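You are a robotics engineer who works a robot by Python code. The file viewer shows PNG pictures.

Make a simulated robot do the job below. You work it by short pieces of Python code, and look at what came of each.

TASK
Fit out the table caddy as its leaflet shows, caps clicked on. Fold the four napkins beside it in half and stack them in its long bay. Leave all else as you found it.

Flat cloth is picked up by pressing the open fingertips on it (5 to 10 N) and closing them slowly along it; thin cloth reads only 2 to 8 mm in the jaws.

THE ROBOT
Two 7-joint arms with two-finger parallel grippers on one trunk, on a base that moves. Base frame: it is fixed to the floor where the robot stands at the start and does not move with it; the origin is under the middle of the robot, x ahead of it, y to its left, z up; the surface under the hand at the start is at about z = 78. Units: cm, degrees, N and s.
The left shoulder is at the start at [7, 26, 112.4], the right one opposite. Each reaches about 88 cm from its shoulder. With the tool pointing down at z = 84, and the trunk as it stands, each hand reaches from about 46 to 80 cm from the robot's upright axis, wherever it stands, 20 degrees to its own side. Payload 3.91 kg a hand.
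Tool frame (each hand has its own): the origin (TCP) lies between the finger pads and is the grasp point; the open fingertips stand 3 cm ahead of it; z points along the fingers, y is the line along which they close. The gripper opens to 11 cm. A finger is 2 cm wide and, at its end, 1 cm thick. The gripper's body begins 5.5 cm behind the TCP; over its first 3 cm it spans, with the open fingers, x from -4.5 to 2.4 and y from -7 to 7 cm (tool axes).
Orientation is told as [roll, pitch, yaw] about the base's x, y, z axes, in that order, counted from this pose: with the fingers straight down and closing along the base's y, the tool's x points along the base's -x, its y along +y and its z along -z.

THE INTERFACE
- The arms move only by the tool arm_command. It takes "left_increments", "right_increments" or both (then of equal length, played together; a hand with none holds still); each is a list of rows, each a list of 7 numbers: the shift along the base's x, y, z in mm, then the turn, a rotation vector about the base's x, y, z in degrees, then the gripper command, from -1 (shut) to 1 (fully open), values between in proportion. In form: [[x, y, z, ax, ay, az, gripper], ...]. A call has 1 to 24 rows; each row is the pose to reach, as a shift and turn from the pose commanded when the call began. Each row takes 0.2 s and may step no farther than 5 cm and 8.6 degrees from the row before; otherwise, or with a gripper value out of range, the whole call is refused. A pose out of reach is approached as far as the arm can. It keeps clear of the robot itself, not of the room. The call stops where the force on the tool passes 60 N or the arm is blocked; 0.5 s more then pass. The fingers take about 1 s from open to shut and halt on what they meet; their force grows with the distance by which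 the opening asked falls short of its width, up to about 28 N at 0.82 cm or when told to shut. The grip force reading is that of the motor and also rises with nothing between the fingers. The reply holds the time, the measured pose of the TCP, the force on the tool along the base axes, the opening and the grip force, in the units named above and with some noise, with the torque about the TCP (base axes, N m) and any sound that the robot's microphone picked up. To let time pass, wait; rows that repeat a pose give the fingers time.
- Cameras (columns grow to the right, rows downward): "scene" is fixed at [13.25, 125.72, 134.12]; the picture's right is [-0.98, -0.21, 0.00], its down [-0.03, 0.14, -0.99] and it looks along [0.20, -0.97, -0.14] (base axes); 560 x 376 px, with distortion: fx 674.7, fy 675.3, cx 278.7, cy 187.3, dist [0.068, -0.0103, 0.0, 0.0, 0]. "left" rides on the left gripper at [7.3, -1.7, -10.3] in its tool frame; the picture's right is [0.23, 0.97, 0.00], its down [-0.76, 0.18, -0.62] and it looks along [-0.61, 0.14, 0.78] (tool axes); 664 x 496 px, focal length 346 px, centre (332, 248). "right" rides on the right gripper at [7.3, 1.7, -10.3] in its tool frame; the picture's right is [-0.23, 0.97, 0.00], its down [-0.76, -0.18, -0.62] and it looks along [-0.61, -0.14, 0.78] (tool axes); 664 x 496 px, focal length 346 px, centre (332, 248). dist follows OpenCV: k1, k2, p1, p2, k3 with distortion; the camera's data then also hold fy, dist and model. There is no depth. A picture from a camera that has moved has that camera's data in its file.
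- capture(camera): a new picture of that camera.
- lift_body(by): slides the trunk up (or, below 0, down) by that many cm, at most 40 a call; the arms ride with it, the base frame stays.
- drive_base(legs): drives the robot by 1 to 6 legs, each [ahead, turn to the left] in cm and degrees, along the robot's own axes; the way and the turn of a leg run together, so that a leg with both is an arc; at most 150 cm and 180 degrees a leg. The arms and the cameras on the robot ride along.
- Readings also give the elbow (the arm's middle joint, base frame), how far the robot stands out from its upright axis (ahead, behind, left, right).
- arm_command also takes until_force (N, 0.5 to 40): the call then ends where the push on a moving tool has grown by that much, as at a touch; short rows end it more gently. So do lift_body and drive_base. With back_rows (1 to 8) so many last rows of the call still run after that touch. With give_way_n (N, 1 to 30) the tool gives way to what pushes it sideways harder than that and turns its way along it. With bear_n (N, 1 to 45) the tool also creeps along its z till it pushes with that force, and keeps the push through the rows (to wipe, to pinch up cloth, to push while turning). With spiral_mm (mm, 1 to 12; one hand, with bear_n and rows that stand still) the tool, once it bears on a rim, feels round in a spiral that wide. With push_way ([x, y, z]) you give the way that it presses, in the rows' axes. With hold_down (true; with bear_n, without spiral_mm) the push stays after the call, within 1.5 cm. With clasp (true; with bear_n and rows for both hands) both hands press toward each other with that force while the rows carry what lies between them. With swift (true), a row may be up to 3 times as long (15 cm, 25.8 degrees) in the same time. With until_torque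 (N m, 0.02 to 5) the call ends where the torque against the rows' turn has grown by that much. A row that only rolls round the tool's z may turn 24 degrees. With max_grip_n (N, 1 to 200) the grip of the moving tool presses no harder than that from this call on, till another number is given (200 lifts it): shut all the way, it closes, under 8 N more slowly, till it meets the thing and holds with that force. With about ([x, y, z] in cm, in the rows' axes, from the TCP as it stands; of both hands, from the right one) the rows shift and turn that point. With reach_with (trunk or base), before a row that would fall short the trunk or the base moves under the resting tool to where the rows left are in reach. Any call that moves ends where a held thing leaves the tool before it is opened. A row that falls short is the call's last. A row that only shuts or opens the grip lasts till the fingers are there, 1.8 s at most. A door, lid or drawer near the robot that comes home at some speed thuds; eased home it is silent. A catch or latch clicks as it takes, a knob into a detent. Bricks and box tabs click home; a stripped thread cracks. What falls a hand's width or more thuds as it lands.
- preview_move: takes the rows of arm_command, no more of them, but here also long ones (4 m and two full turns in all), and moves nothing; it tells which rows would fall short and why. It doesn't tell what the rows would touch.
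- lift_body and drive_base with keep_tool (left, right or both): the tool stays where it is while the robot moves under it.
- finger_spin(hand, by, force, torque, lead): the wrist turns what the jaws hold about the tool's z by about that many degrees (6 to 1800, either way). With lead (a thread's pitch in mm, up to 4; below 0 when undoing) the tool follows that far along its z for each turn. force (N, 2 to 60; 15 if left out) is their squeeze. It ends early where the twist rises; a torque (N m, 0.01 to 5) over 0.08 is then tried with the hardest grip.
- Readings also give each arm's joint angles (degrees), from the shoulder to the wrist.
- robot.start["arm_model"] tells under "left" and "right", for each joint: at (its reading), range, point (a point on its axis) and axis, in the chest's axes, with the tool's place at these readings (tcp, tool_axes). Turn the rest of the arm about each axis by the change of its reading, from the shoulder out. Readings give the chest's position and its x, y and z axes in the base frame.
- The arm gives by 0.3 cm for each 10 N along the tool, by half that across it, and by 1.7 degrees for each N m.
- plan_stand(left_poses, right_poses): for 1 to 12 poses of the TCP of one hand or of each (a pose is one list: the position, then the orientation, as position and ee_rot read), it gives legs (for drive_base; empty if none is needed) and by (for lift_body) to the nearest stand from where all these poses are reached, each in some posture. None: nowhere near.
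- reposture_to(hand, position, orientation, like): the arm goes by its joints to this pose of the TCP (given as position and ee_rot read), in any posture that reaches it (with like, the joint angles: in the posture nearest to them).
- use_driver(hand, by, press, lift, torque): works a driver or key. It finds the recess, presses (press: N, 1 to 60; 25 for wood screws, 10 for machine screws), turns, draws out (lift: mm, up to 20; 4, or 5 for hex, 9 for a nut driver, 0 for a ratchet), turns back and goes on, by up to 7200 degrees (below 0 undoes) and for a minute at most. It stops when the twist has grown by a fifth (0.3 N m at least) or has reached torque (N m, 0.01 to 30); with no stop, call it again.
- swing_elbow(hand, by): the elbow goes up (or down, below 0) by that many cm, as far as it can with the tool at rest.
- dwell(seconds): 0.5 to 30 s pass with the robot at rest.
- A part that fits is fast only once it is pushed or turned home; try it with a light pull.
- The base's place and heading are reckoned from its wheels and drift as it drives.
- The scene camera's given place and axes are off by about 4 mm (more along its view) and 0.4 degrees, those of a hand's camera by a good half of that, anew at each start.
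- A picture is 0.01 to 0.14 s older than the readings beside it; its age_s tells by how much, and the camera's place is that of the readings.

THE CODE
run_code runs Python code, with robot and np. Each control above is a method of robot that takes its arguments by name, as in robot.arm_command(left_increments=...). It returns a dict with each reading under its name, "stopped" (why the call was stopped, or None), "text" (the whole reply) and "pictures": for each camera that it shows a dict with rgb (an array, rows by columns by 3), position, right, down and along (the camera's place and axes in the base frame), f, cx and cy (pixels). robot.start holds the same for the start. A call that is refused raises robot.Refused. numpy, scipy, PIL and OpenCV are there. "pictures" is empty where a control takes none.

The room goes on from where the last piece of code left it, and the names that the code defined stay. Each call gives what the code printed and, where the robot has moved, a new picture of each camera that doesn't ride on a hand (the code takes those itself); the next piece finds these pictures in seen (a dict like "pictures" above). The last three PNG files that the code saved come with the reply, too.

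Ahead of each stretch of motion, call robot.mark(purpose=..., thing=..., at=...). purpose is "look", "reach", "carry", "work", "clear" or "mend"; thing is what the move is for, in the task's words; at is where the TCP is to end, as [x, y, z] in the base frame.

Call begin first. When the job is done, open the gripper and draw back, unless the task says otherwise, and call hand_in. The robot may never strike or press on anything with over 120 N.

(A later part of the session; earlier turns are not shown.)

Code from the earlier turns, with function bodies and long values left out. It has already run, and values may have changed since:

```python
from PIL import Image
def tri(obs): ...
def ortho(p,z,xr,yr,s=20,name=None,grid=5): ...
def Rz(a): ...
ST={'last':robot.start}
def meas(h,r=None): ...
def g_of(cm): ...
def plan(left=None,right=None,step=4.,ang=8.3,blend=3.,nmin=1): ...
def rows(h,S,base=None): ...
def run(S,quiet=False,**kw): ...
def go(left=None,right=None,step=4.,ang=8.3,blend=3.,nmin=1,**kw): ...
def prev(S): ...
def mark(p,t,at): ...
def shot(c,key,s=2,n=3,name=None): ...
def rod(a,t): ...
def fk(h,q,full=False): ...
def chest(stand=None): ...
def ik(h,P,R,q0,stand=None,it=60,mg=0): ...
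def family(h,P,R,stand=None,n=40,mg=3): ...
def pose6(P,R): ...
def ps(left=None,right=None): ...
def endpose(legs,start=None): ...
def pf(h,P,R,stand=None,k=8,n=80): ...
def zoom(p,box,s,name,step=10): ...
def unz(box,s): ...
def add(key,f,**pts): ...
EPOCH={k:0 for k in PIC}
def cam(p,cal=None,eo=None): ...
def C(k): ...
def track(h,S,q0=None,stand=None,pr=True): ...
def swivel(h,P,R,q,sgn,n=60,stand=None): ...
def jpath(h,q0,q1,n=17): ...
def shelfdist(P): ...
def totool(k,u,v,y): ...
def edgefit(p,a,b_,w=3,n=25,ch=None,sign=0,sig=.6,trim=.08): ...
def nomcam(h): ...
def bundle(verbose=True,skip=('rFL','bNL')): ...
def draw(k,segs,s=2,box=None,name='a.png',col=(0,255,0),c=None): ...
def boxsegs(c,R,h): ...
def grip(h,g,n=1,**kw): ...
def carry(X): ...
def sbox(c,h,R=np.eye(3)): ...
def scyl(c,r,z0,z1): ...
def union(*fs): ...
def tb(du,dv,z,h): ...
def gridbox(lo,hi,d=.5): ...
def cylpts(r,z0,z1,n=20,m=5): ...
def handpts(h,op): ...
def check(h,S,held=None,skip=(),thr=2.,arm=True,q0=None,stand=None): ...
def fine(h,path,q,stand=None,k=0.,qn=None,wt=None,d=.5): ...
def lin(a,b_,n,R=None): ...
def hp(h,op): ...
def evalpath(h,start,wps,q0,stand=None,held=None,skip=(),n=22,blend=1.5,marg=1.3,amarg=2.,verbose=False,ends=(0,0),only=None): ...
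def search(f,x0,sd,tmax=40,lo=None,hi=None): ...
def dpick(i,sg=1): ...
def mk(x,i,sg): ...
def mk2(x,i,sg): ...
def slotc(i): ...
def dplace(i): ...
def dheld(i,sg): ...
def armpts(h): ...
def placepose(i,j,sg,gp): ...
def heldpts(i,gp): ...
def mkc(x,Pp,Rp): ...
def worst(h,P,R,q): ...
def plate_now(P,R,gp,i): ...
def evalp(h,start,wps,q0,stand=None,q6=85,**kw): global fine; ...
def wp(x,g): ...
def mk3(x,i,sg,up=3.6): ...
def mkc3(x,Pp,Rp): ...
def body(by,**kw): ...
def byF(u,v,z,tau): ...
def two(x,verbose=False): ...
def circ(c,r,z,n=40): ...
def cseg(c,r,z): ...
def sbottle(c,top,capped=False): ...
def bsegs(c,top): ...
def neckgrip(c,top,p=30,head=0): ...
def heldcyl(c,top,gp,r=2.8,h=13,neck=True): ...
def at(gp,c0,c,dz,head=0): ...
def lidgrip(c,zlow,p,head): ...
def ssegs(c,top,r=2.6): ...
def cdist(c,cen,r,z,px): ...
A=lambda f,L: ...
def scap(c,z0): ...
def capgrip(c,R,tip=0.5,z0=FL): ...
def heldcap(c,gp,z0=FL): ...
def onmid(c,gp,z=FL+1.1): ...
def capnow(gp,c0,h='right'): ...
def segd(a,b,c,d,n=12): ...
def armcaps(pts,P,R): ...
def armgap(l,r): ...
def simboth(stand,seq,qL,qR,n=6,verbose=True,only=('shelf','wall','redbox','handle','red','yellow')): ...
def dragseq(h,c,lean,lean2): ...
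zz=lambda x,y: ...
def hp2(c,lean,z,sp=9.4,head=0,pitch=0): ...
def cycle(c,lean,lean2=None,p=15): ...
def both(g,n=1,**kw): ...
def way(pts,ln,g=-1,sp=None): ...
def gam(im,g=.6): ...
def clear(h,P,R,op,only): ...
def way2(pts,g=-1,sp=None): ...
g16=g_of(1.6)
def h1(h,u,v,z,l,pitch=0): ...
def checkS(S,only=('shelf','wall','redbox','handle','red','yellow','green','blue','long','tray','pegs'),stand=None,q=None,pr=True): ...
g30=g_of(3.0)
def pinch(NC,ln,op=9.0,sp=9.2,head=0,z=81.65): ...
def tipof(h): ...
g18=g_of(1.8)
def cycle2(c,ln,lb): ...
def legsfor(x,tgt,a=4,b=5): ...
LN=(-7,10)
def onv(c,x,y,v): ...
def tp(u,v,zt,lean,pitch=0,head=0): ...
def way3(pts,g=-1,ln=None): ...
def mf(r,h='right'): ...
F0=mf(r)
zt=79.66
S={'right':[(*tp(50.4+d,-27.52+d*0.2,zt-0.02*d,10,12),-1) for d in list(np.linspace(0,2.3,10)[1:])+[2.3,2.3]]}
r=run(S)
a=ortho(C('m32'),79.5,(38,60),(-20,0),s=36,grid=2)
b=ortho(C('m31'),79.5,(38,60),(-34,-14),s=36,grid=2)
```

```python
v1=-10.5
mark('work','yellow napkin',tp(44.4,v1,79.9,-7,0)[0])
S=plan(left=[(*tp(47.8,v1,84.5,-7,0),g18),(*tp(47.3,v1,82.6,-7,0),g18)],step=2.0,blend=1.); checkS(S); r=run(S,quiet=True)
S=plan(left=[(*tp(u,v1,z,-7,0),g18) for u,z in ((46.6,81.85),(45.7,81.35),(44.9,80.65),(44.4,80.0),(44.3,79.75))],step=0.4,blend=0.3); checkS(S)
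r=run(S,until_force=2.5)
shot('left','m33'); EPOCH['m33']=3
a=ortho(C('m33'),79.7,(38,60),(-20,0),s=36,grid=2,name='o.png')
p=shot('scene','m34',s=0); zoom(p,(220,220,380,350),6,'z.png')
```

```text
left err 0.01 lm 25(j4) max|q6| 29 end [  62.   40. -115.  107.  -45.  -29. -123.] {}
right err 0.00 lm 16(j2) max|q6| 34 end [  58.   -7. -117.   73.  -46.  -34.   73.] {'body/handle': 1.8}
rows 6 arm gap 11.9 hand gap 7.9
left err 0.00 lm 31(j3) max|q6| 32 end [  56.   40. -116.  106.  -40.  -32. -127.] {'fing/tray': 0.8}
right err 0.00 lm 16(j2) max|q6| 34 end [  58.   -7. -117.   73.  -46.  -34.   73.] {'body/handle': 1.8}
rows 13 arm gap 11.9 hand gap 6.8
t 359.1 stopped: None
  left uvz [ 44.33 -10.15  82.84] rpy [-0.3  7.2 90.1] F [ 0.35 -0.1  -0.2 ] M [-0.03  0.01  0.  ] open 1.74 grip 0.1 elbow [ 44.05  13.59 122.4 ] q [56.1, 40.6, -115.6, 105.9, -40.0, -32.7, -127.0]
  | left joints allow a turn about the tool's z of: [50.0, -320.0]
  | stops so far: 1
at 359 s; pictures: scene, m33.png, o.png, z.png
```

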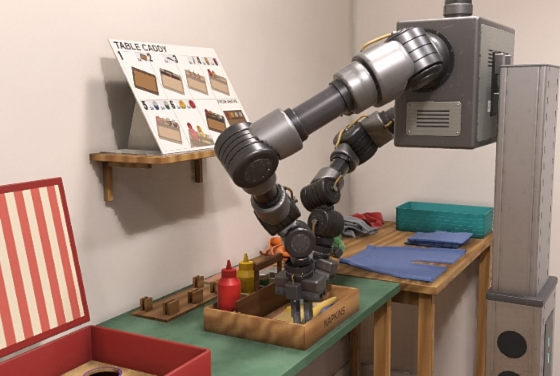

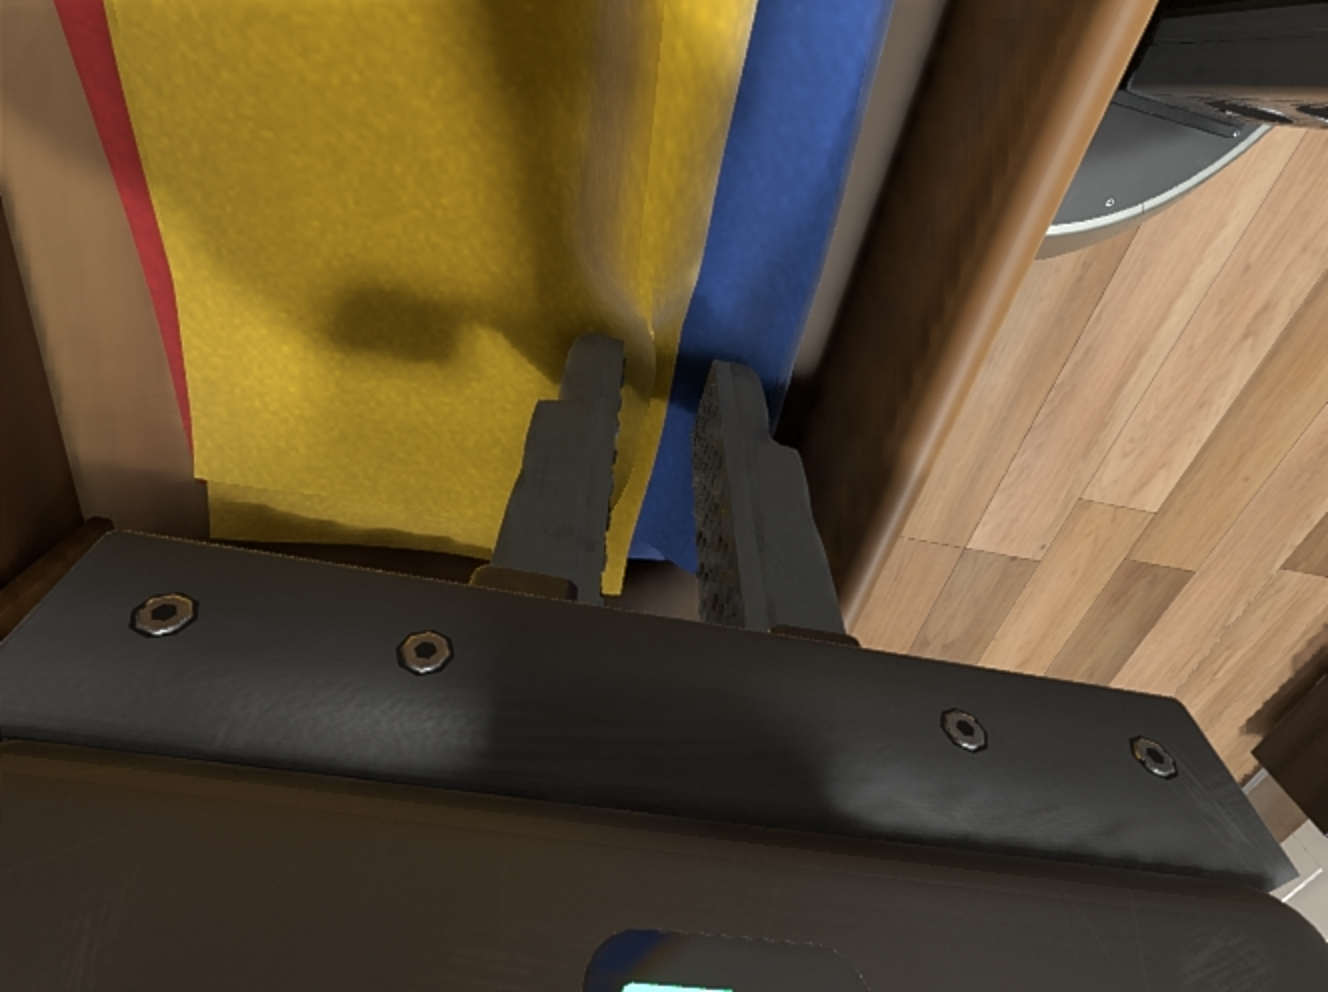

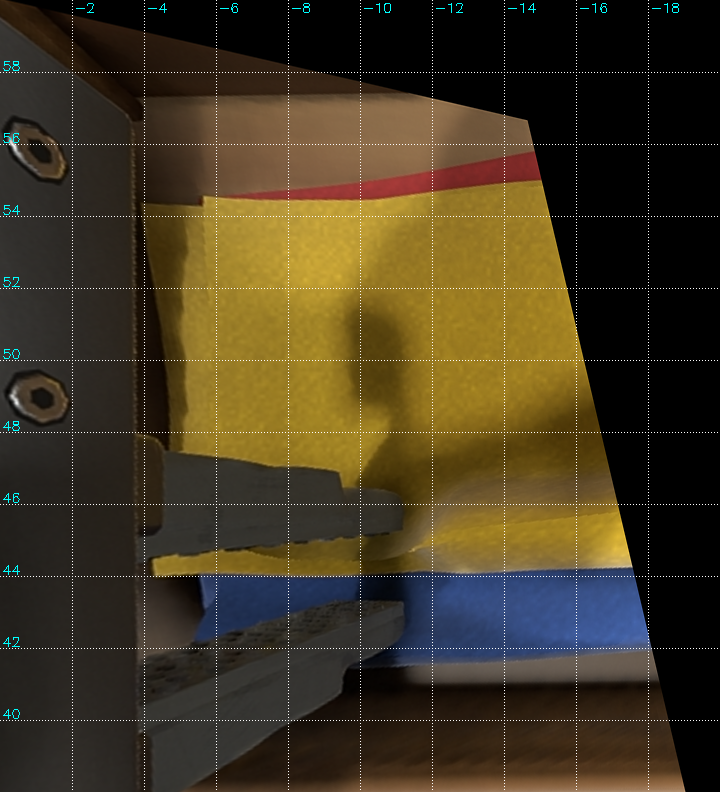

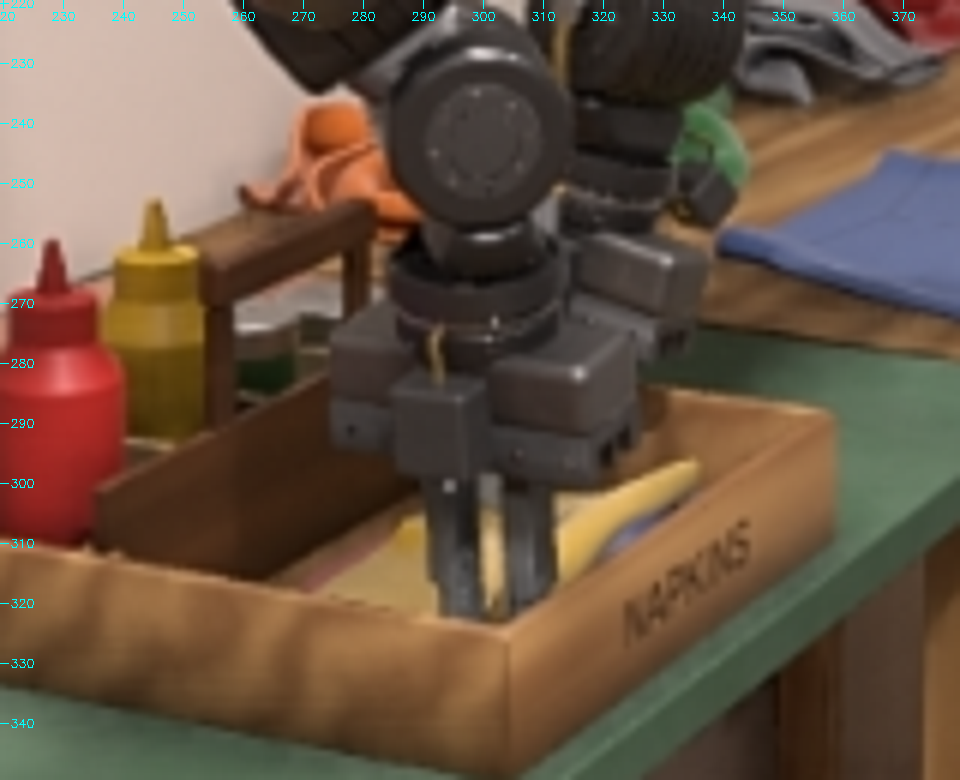

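```python
mark('mend','yellow napkin',tp(46.2,v1,80.9,-7,0)[0])
S=plan(left=[(*tp(u,v1,z,-7,0),g18) for u,z in ((44.5,80.9),(45.3,81.3),(46.2,81.1))],step=0.6,blend=0.3); r=run(S)
shot('left','m35'); EPOCH['m35']=3
p=shot('scene','m36',s=0); zoom(p,(250,270,370,340),8,'z.png')
```

```text
t 361.1 stopped: None
  left uvz [ 46.19 -10.15  84.15] rpy [-0.3  7.1 90.1] F [-0.1  -0.03 -0.8 ] M [-0.02 -0.01  0.01] open 1.74 grip 0.1 elbow [ 44.81  13.52 123.4 ] q [58.5, 40.5, -114.6, 105.8, -42.9, -30.5, -125.5]
  | left joints allow a turn about the tool's z of: [50.0, -310.0]
  | stops so far: 1
at 361 s; pictures: scene, m35.png, z.png
```

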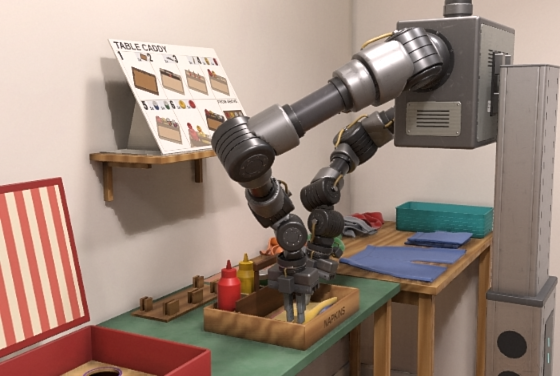

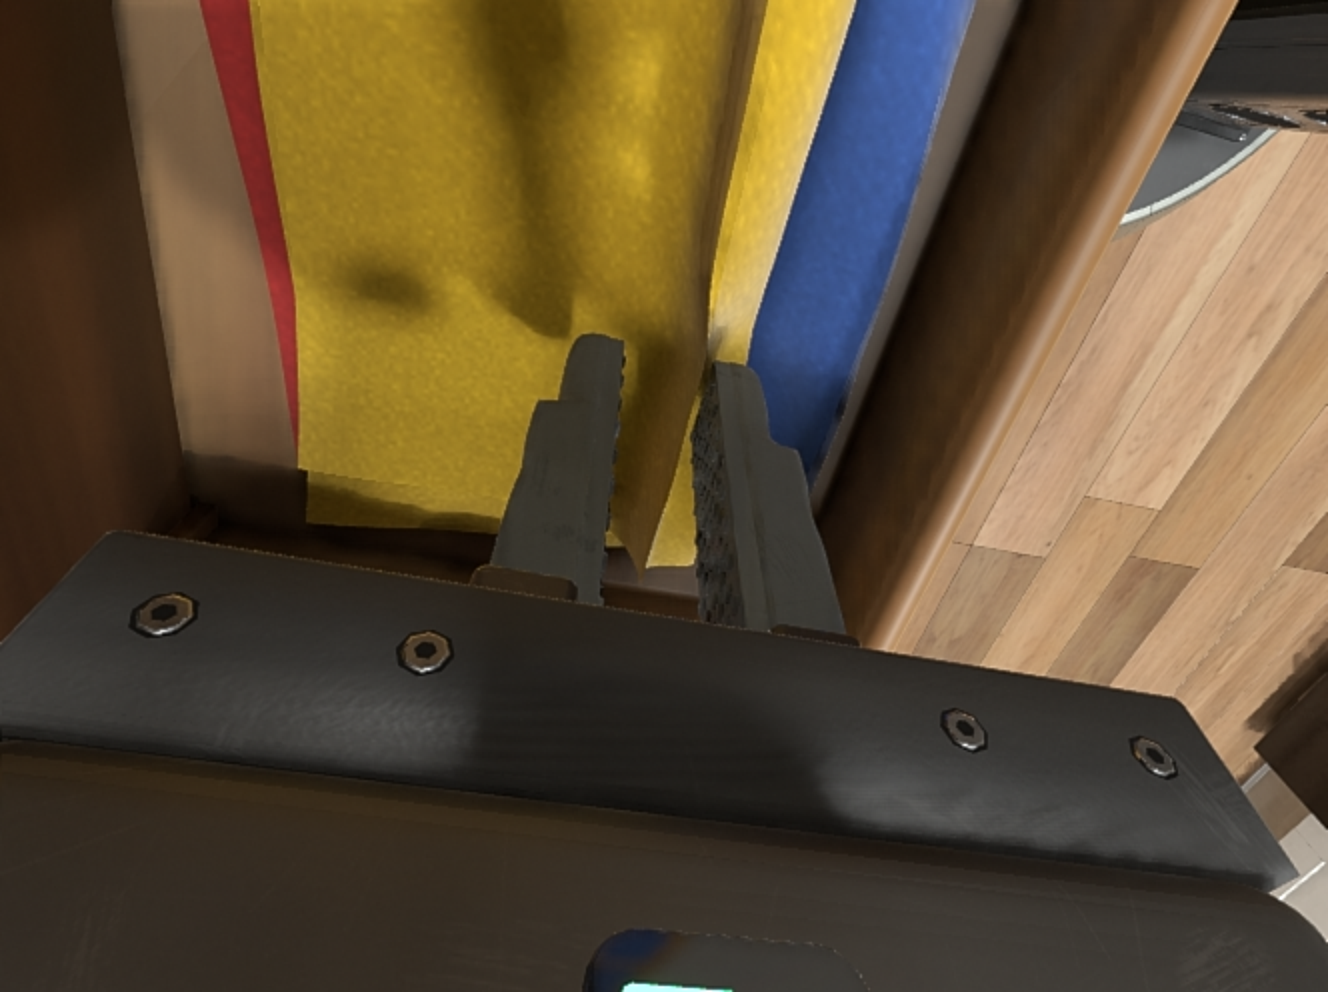

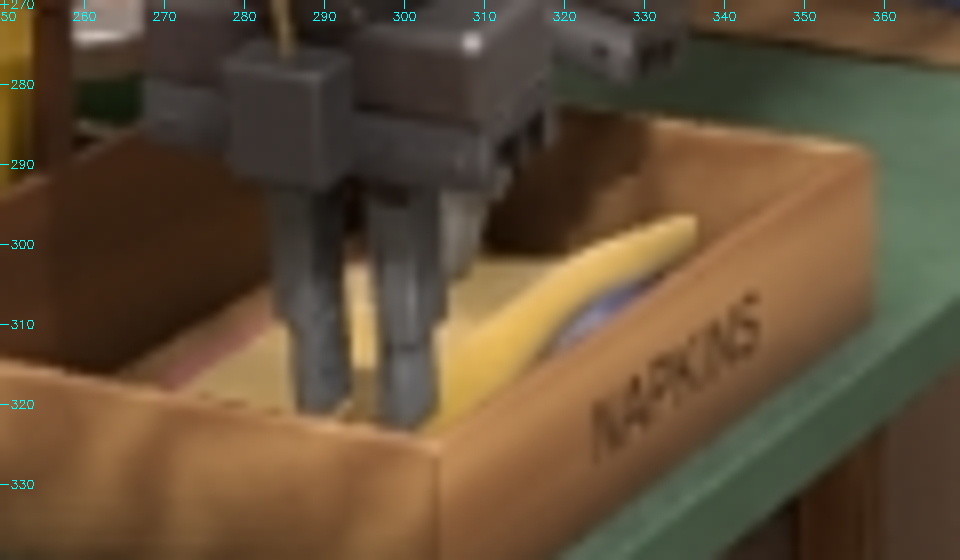

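```python
P=tp(45.95,v1,80.75,-7,0)
r=run({'left':[(*tp(46.05,v1,80.9,-7,0),g18),(*P,g18),(*P,-1),(*P,-1)]})
S=plan(left=[(*tp(u,v1,z,-7,p),-1) for u,z,p in ((46.6,82.2,2),(48.2,84.2,6))],step=0.6,blend=0.5); checkS(S); r=run(S)
shot('left','m37'); EPOCH['m37']=3
p=shot('scene','m38',s=0); zoom(p,(250,270,370,340),8,'z.png')
```

```text
t 362.5 stopped: None
  left uvz [ 45.93 -10.16  83.73] rpy [-0.3  7.2 90.1] F [-0.06  0.19 -0.8 ] M [-0.03  0.01  0.  ] open 0.18 grip 28.1 elbow [ 44.71  13.49 123.1 ] q [57.9, 40.4, -114.7, 105.4, -42.2, -30.8, -126.0]
  | left joints allow a turn about the tool's z of: [50.0, -310.0]
  | stops so far: 1
left err 0.00 lm 32(j3) max|q6| 36 end [  61.   43. -114.  112.  -43.  -36. -124.] {}
right err 0.00 lm 16(j2) max|q6| 34 end [  58.   -7. -117.   73.  -46.  -34.   73.] {'body/handle': 1.8}
rows 9 arm gap 11.9 hand gap 7.1
t 364.7 stopped: None
  left uvz [ 47.96 -10.1   87.2 ] rpy [-6.2  7.1 89.3] F [-0.48 -0.15 -1.2 ] M [-0.02 -0.06  0.01] open 0.18 grip 28.6 elbow [ 44.74  14.75 125.  ] q [61.0, 42.9, -113.6, 111.6, -43.2, -36.4, -124.8]
  | left joints allow a turn about the tool's z of: [50.0, -310.0]
  | stops so far: 1
at 365 s; pictures: scene, m37.png, z.png
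```

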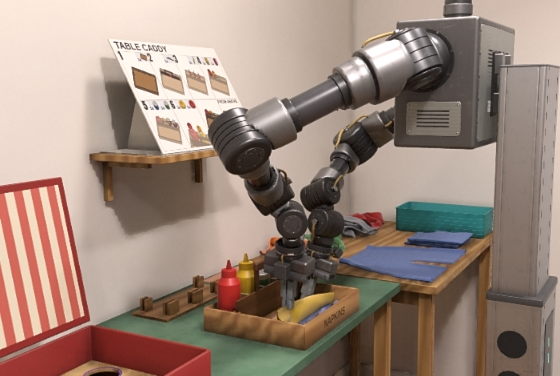

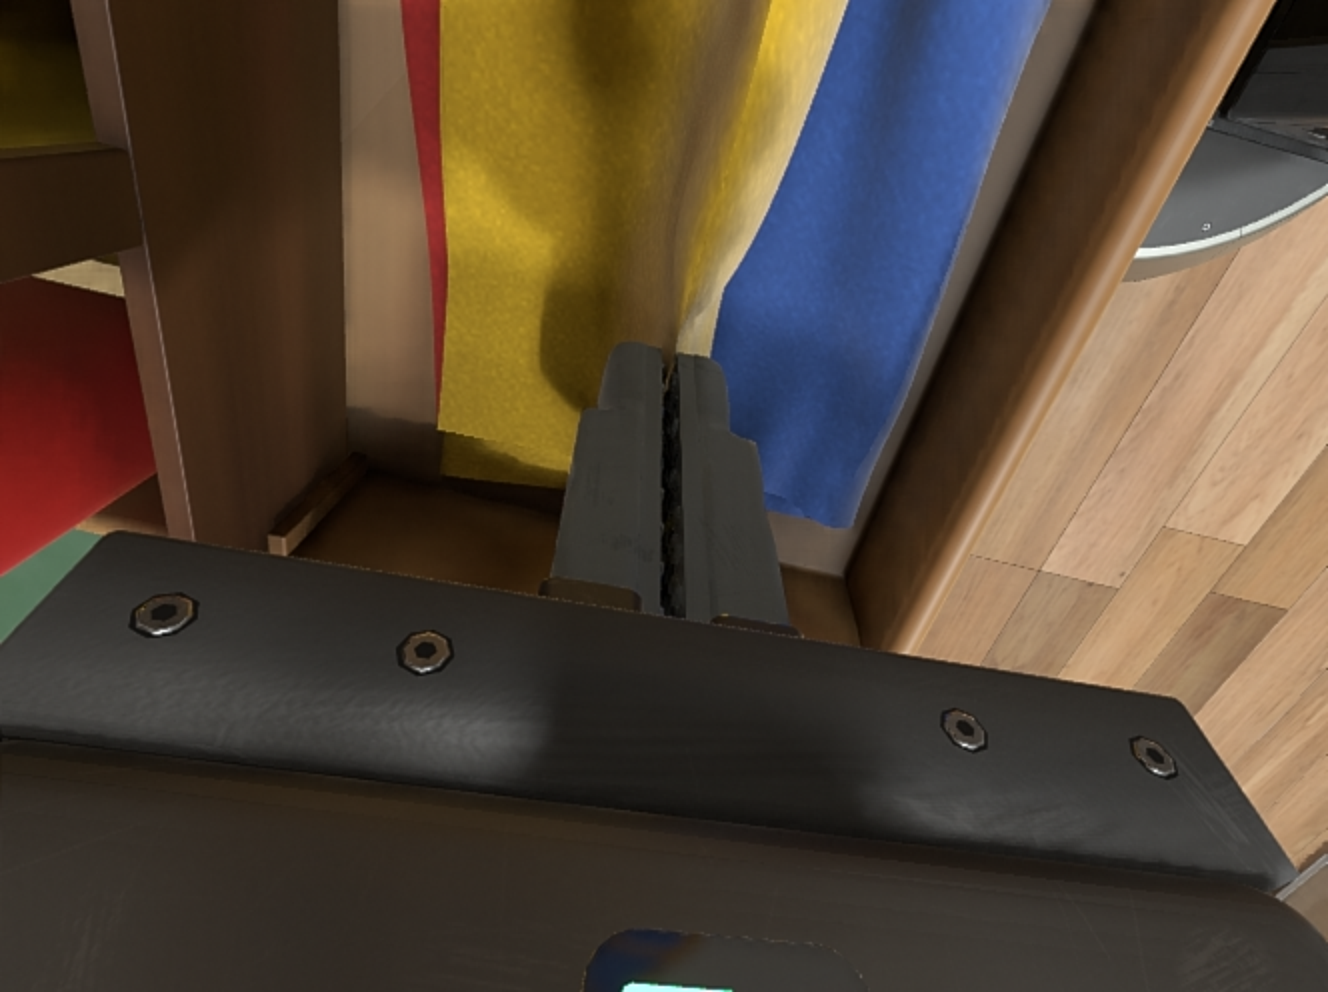

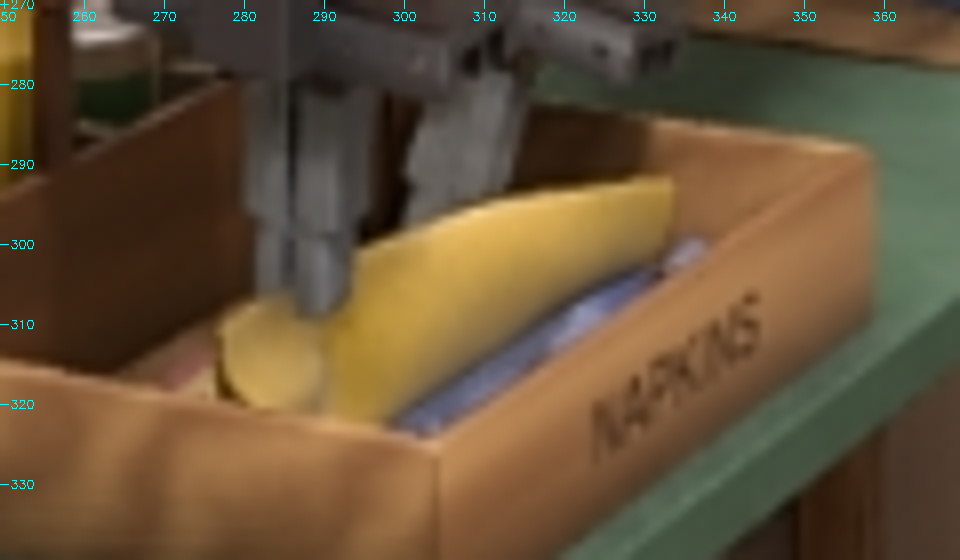

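```python
S=plan(left=[(*tp(u,v1,z,-7,p),-1) for u,z,p in ((46.7,83.2,12),(45.6,82.0,18),(44.9,80.9,22))],step=0.6,ang=3,blend=0.5); checkS(S); r=run(S)
shot('left','m39'); EPOCH['m39']=3
a=ortho(C('m39'),79.7,(38,60),(-20,0),s=36,grid=2,name='o.png')
p=shot('scene','m40',s=0); zoom(p,(250,270,370,340),8,'z.png')
```

```text
left err 0.00 lm 10(j7) max|q6| 56 end [  46.   47. -120.  114.    3.  -56. -162.] {'fing/tray': 0.8}
right err 0.00 lm 16(j2) max|q6| 34 end [  58.   -7. -117.   73.  -46.  -34.   73.] {'body/handle': 1.8}
rows 12 arm gap 12.2 hand gap 8.6
t 367.5 stopped: None
  left uvz [ 43.75 -10.08  83.66] rpy [-22.6   6.6  87.5] F [-0.48 -0.15 -1.  ] M [-0.01 -0.09  0.02] open 0.18 grip 28.2 elbow [ 37.94  17.03 119.91] q [45.2, 47.1, -120.3, 114.1, 5.2, -56.3, -164.1]
  | left joints allow a turn about the tool's z of: [20.0, -360.0]
  | stops so far: 1
at 368 s; pictures: scene, m39.png, o.png, z.png
```

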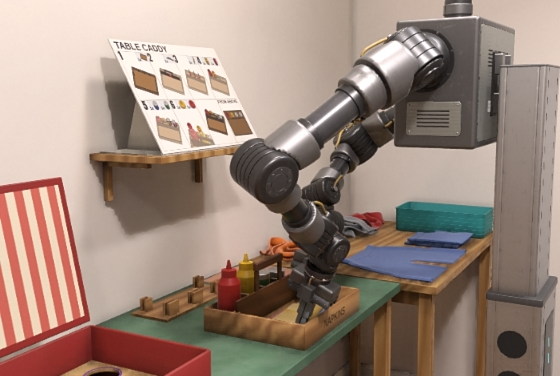

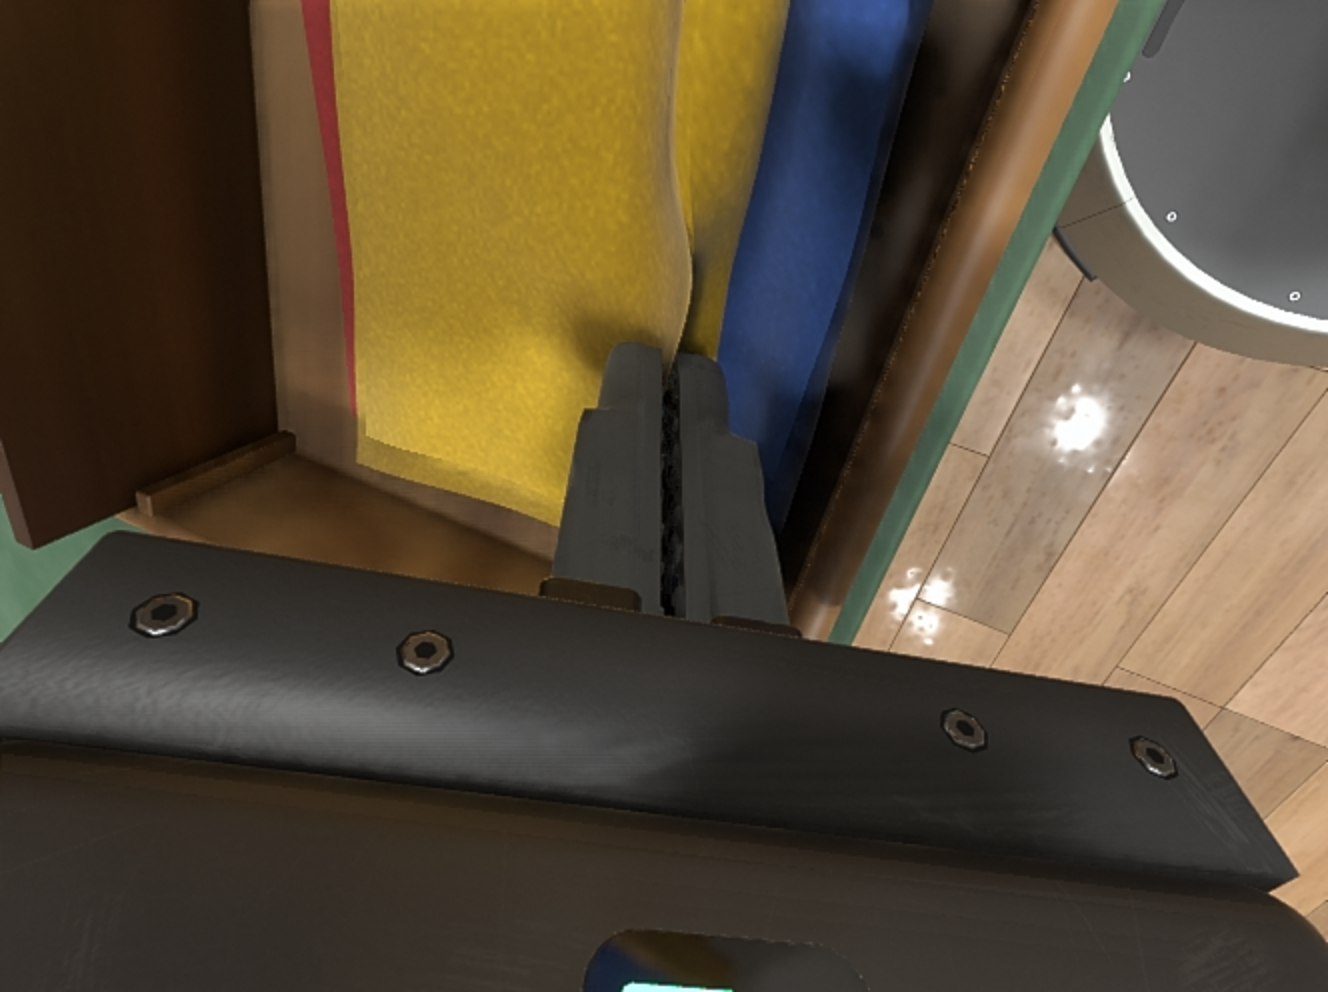

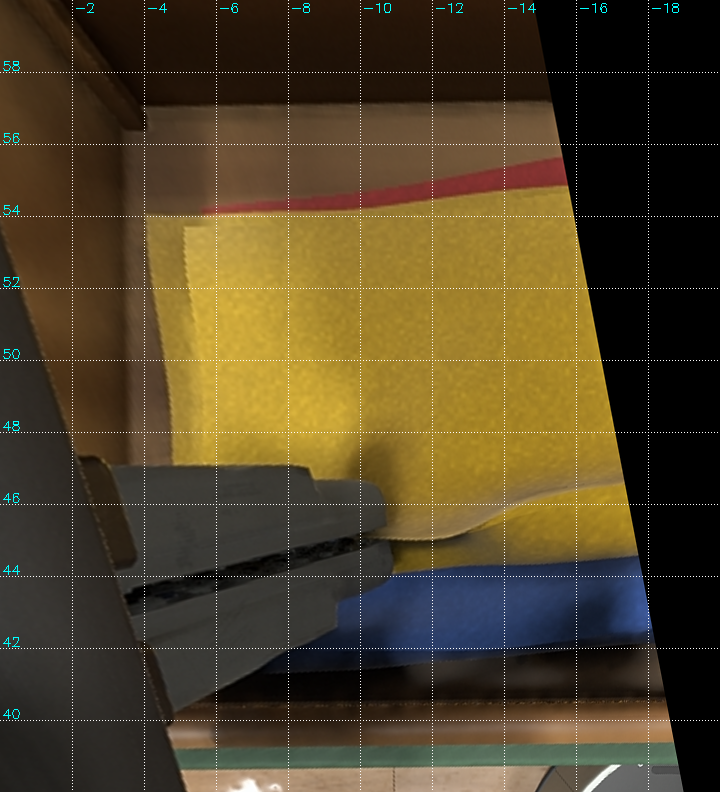

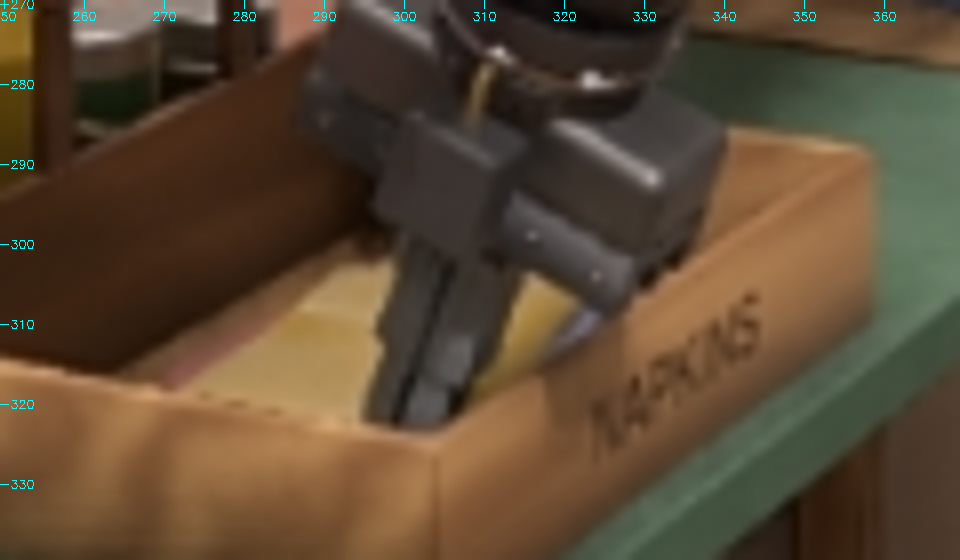

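```python
mark('clear','yellow napkin',tp(47,v1,90,-7,0)[0])
Ls=[(*tp(45.0,v1,81.2,-7,17),-1),(*tp(45.1,v1,81.5,-7,12),g16),(*tp(45.1,v1,81.7,-7,8),g16),(*tp(45.1,v1,81.8,-7,6),g16)]
r=run({'left':Ls},quiet=True)
L=[(*tp(44.6,v1,82.2,-7,4),g16),(*tp(44.6,v1,85,-7,2),g16),(*tp(47,-11,91,-7,0),g16)]
R_=[(*tp(52.5,-27.1,81.2,10,12),-1),(*tp(51.3,-27.3,85,10,8),-1),(*tp(49,-28.5,91,10,0),-1)]
S=plan(left=L,right=R_,step=1.5,ang=4,blend=1.); checkS(S); r=run(S)
shot('left','m41'); shot('right','m42'); EPOCH['m41']=EPOCH['m42']=3
p=shot('scene','m43',s=0); zoom(p,(250,270,370,340),8,'z.png')
```

```text
left err 0.01 lm 23(j4) max|q6| 40 end [  70.   43. -112.  121.  -58.  -28. -109.] {'fing/tray': 1.2}
right err 0.00 lm 16(j2) max|q6| 35 end [  67.   -3. -104.   93.  -67.  -24.   92.] {'body/handle': 1.8}
rows 10 arm gap 12.2 hand gap 7.1
t 371.3 stopped: None
  left uvz [ 46.97 -10.59  93.99] rpy [-0.4  6.9 90.2] F [-0.13  0.07 -0.9 ] M [-0.03 -0.01  0.  ] open 1.59 grip 0.0 elbow [ 46.82  14.78 129.  ] q [69.5, 43.1, -111.1, 121.5, -58.7, -29.1, -108.7]
  right uvz [ 48.99 -29.08  93.94] rpy [-0.  -9.9 89.9] F [-0.02  0.41 -0.1 ] M [-0.05 -0.01  0.01] open 0.0 grip 21.7 elbow [ 53.58 -56.25 125.1 ] q [67.2, -2.7, -104.0, 93.3, -67.7, -24.3, 91.9]
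  | left joints allow a turn about the tool's z of: [60.0, -280.0]
  | right joints allow a turn about the tool's z of: [80.0, -280.0]
  | stops so far: 1
at 371 s; pictures: scene, m41.png, m42.png, z.png
```

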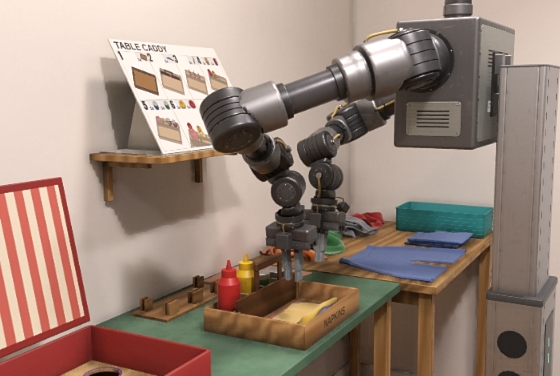

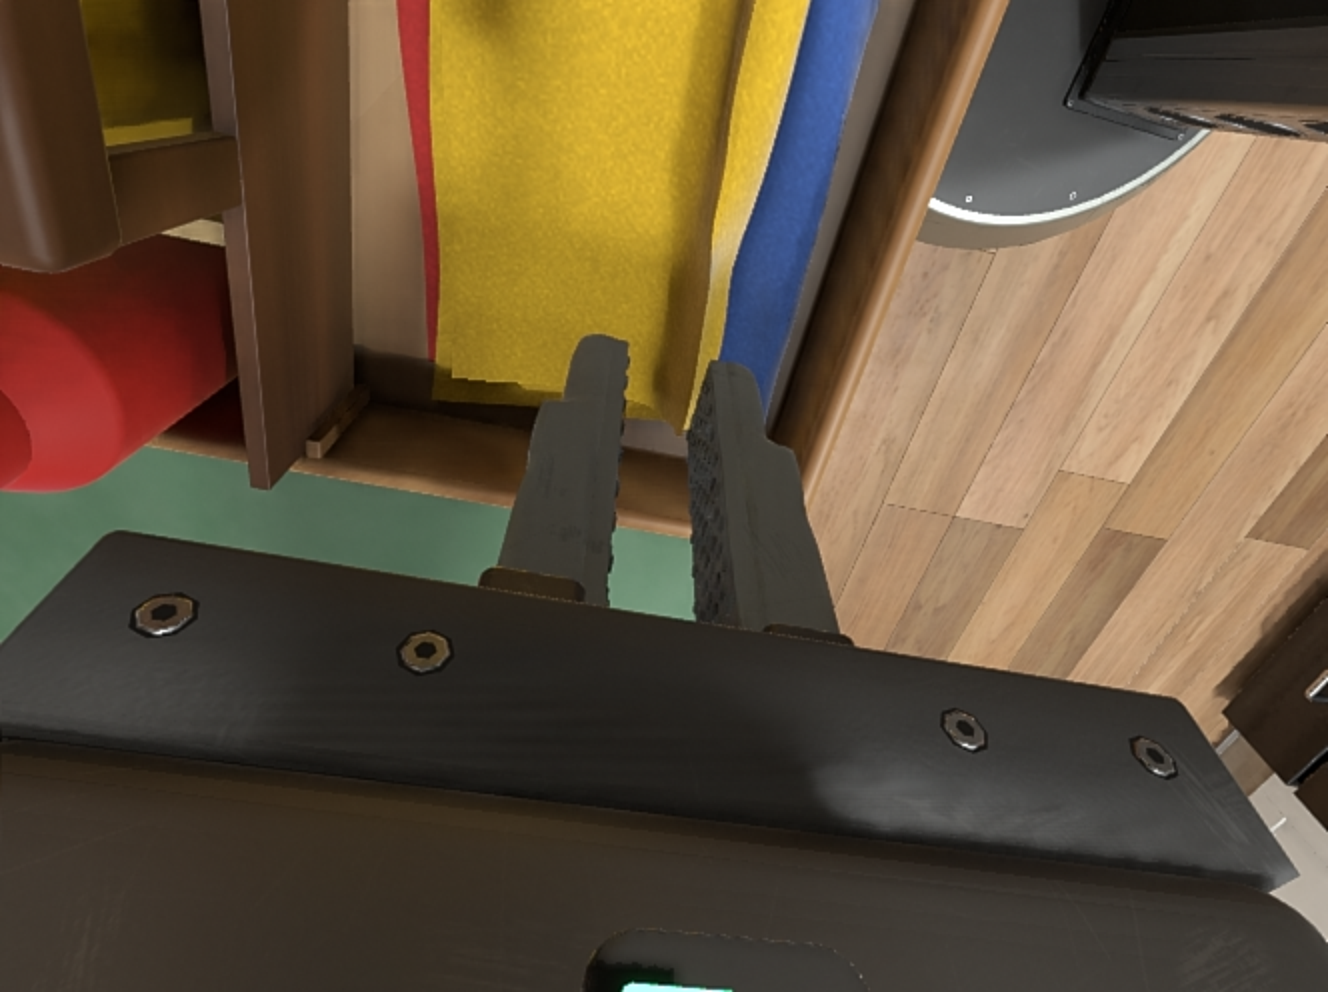

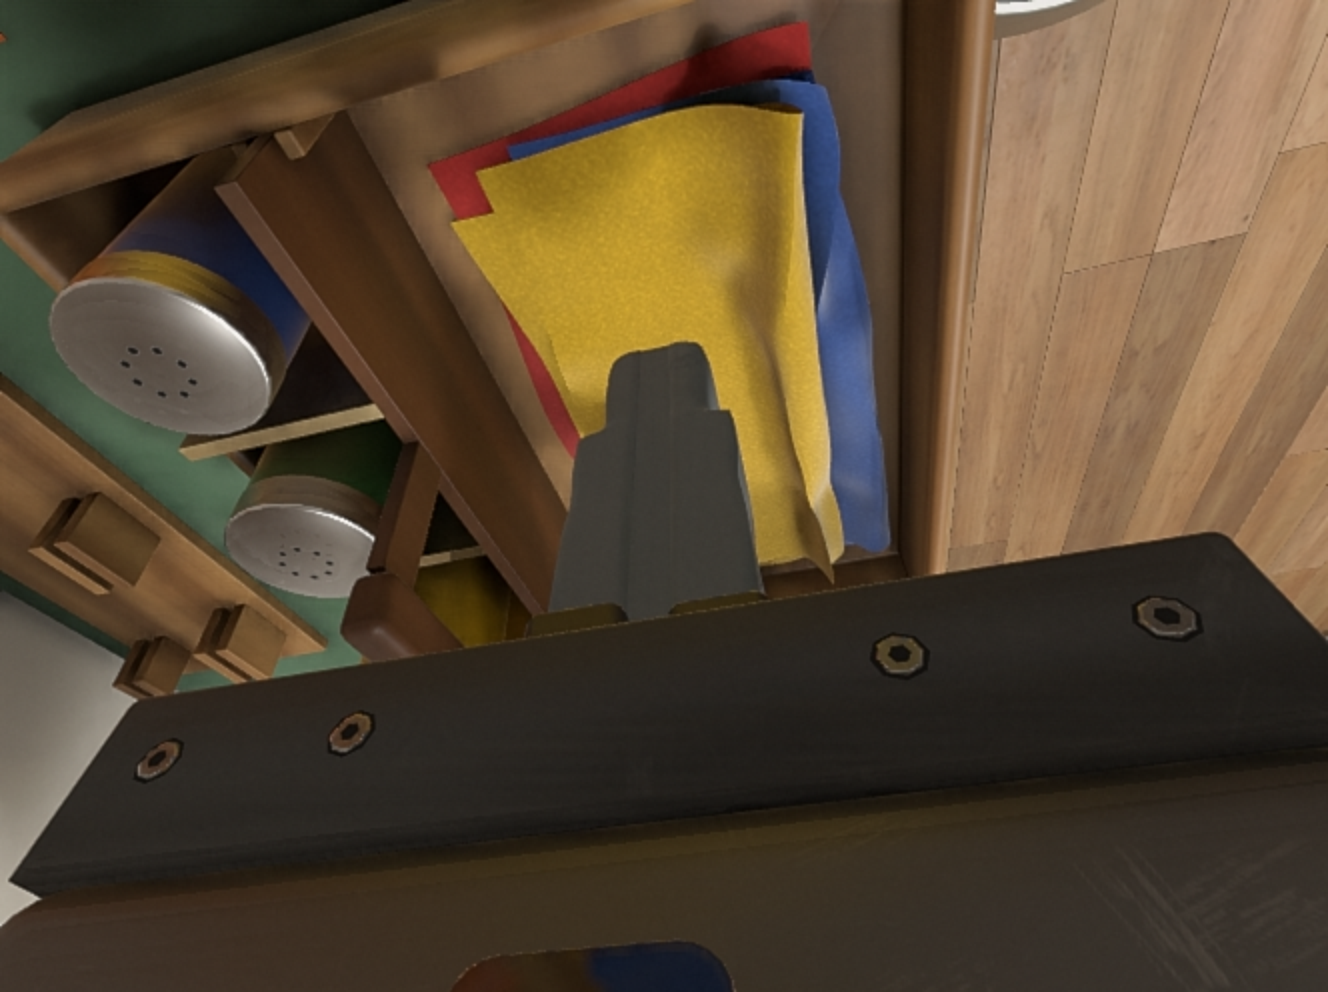

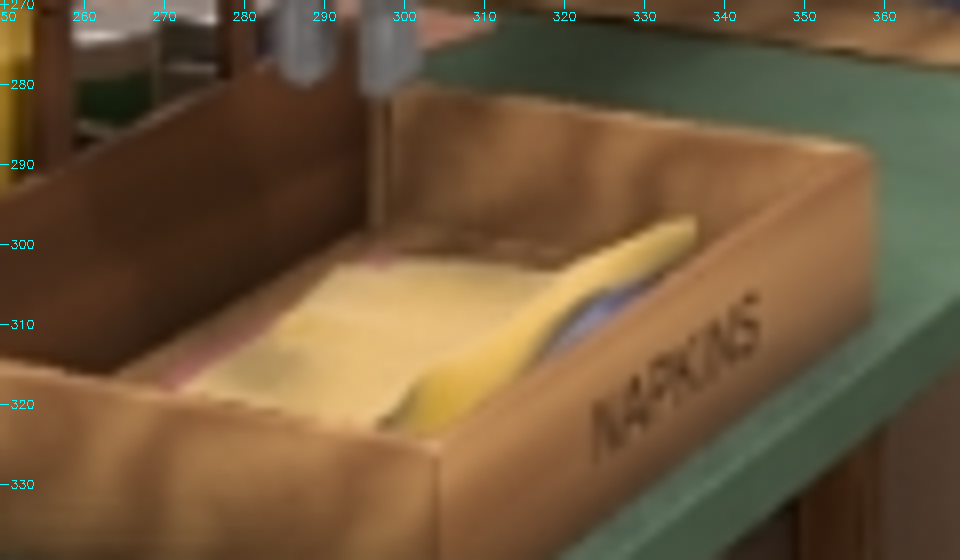

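```python
ortho(C('m7'),78.5,(60,98),(-68,-28),s=22,grid=2,name='o.png')
qn={h:np.array(ST['last'][h+'_joint angles'],float) for h in ('left','right')}
for u,ln,pt in ((71.5,10,0),(72.5,10,0),(71.5,5,0),(72.5,14,0),(73,10,3)):
    R_=[(*tp(52,-38,92,10,0),g30),(*tp(u-2,-48,86,ln,pt),g30),(*tp(u,-48.7,78.5,ln,pt),g30),(*tp(u-22,-48.7,78.5,ln,pt),g30)]
    print(u,ln,pt); S=plan(right=R_,step=3); checkS(S)
for uc in (57,59,61):
    print(uc,clear('left',*hp2((uc,-48.7),LN,81.3,sp=9.2)[0],3.4,('tray','long','blue','handle','pegs','green')))
```

```text
71.5 10 0
left err 0.00 lm 23(j4) max|q6| 28 end [  70.   43. -111.  121.  -59.  -28. -109.] {}
right err 0.02 lm 17(j5) max|q6| 27 end [  56.   25. -110.   93.  -45.  -27.   58.] {'j5/shelf': 3.1, 'fore/shelf': 3.9, 'wrist/shelf': 3.9}
rows 23 arm gap 13.3 hand gap 8.2
72.5 10 0
left err 0.00 lm 23(j4) max|q6| 28 end [  70.   43. -111.  121.  -59.  -28. -109.] {}
right err 0.02 lm 17(j5) max|q6| 26 end [  56.   25. -109.   91.  -45.  -26.   57.] {'j5/shelf': 2.6, 'fore/shelf': 3.4, 'wrist/shelf': 3.4}
rows 23 arm gap 13.3 hand gap 8.2
71.5 5 0
left err 0.00 lm 23(j4) max|q6| 28 end [  70.   43. -111.  121.  -59.  -28. -109.] {}
right err 0.02 lm 16(j5) max|q6| 29 end [  57.   22. -112.   92.  -50.  -29.   64.] {'j5/shelf': 1.1, 'fore/shelf': 1.9, 'wrist/shelf': 1.9}
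rows 23 arm gap 13.3 hand gap 8.2
72.5 14 0
left err 0.00 lm 23(j4) max|q6| 28 end [  70.   43. -111.  121.  -59.  -28. -109.] {}
right err 0.02 lm 17(j5) max|q6| 24 end [  55.   28. -108.   92.  -41.  -24.   52.] {'j5/shelf': 3.9, 'fore/shelf': 4.7, 'wrist/shelf': 4.7}
rows 23 arm gap 13.3 hand gap 8.2
73 10 3
left err 0.00 lm 23(j4) max|q6| 28 end [  70.   43. -111.  121.  -59.  -28. -109.] {}
right err 0.02 lm 17(j5) max|q6| 29 end [  56.   25. -111.   93.  -43.  -29.   56.] {'j5/shelf': 3.1, 'fore/shelf': 3.9, 'wrist/shelf': 3.9}
rows 23 arm gap 13.4 hand gap 8.2
57 {'body/tray': 2.0, 'body/long': 0.6}
59 {'body/tray': 2.0, 'body/long': 0.6, 'body/blue': 1.4}
61 {'body/tray': 2.0, 'body/long': 0.6, 'body/blue': 1.4}
at 371 s; pictures: o.png
```

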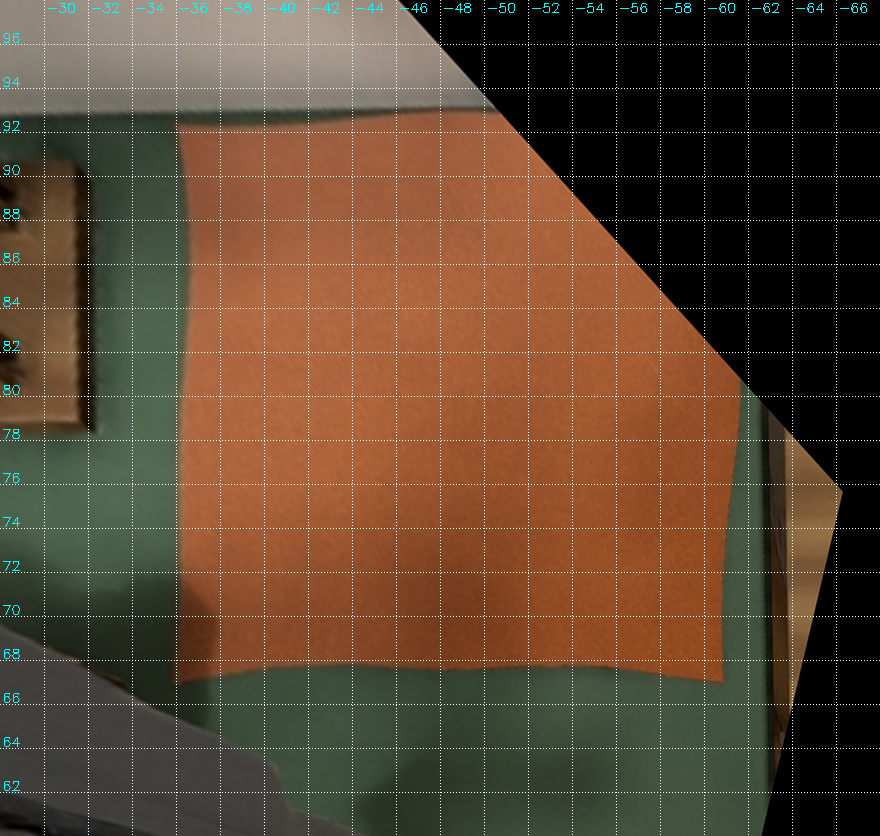

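```python
g34=g_of(3.4)
mark('reach','orange napkin',tp(73.2,-48.9,78.8,14,0)[0])
R_=[(*tp(53,-39,91,11,0),g34),(*tp(69,-48.9,83.5,14,0),g34),(*tp(73.2,-48.9,80.2,14,0),g34),(*tp(73.2,-48.9,78.8,14,0),g34)]
S=plan(right=R_,step=3.2,blend=2.); checkS(S); 
a={ 'right_increments':rows('right',S['right'])}; print(robot.preview_move(**a)['text'][:400])
r=run(S)
shot('right','m44'); EPOCH['m44']=3
```

```text
left err 0.00 lm 23(j4) max|q6| 28 end [  70.   43. -111.  121.  -59.  -28. -109.] {}
right err 0.02 lm 11(j4) max|q6| 36 end [  60.   -4. -132.   13.  -37.   36.   44.] {}
rows 14 arm gap 13.4 hand gap 8.3
every row is in reach
t 374.7 stopped: None
  right uvz [ 73.18 -49.65  81.73] rpy [  0.  -13.9  89.7] F [-0.16  0.16  0.  ] M [-0.02 -0.04  0.01] open 3.37 grip 0.1 elbow [ 50.76 -55.98 120.  ] q [60.2, -4.0, -131.8, 13.7, -37.0, 35.1, 44.4]
  | right joints allow a turn about the tool's z of: [120.0, -230.0]
  | stops so far: 1
at 375 s; pictures: scene, m44.png
```

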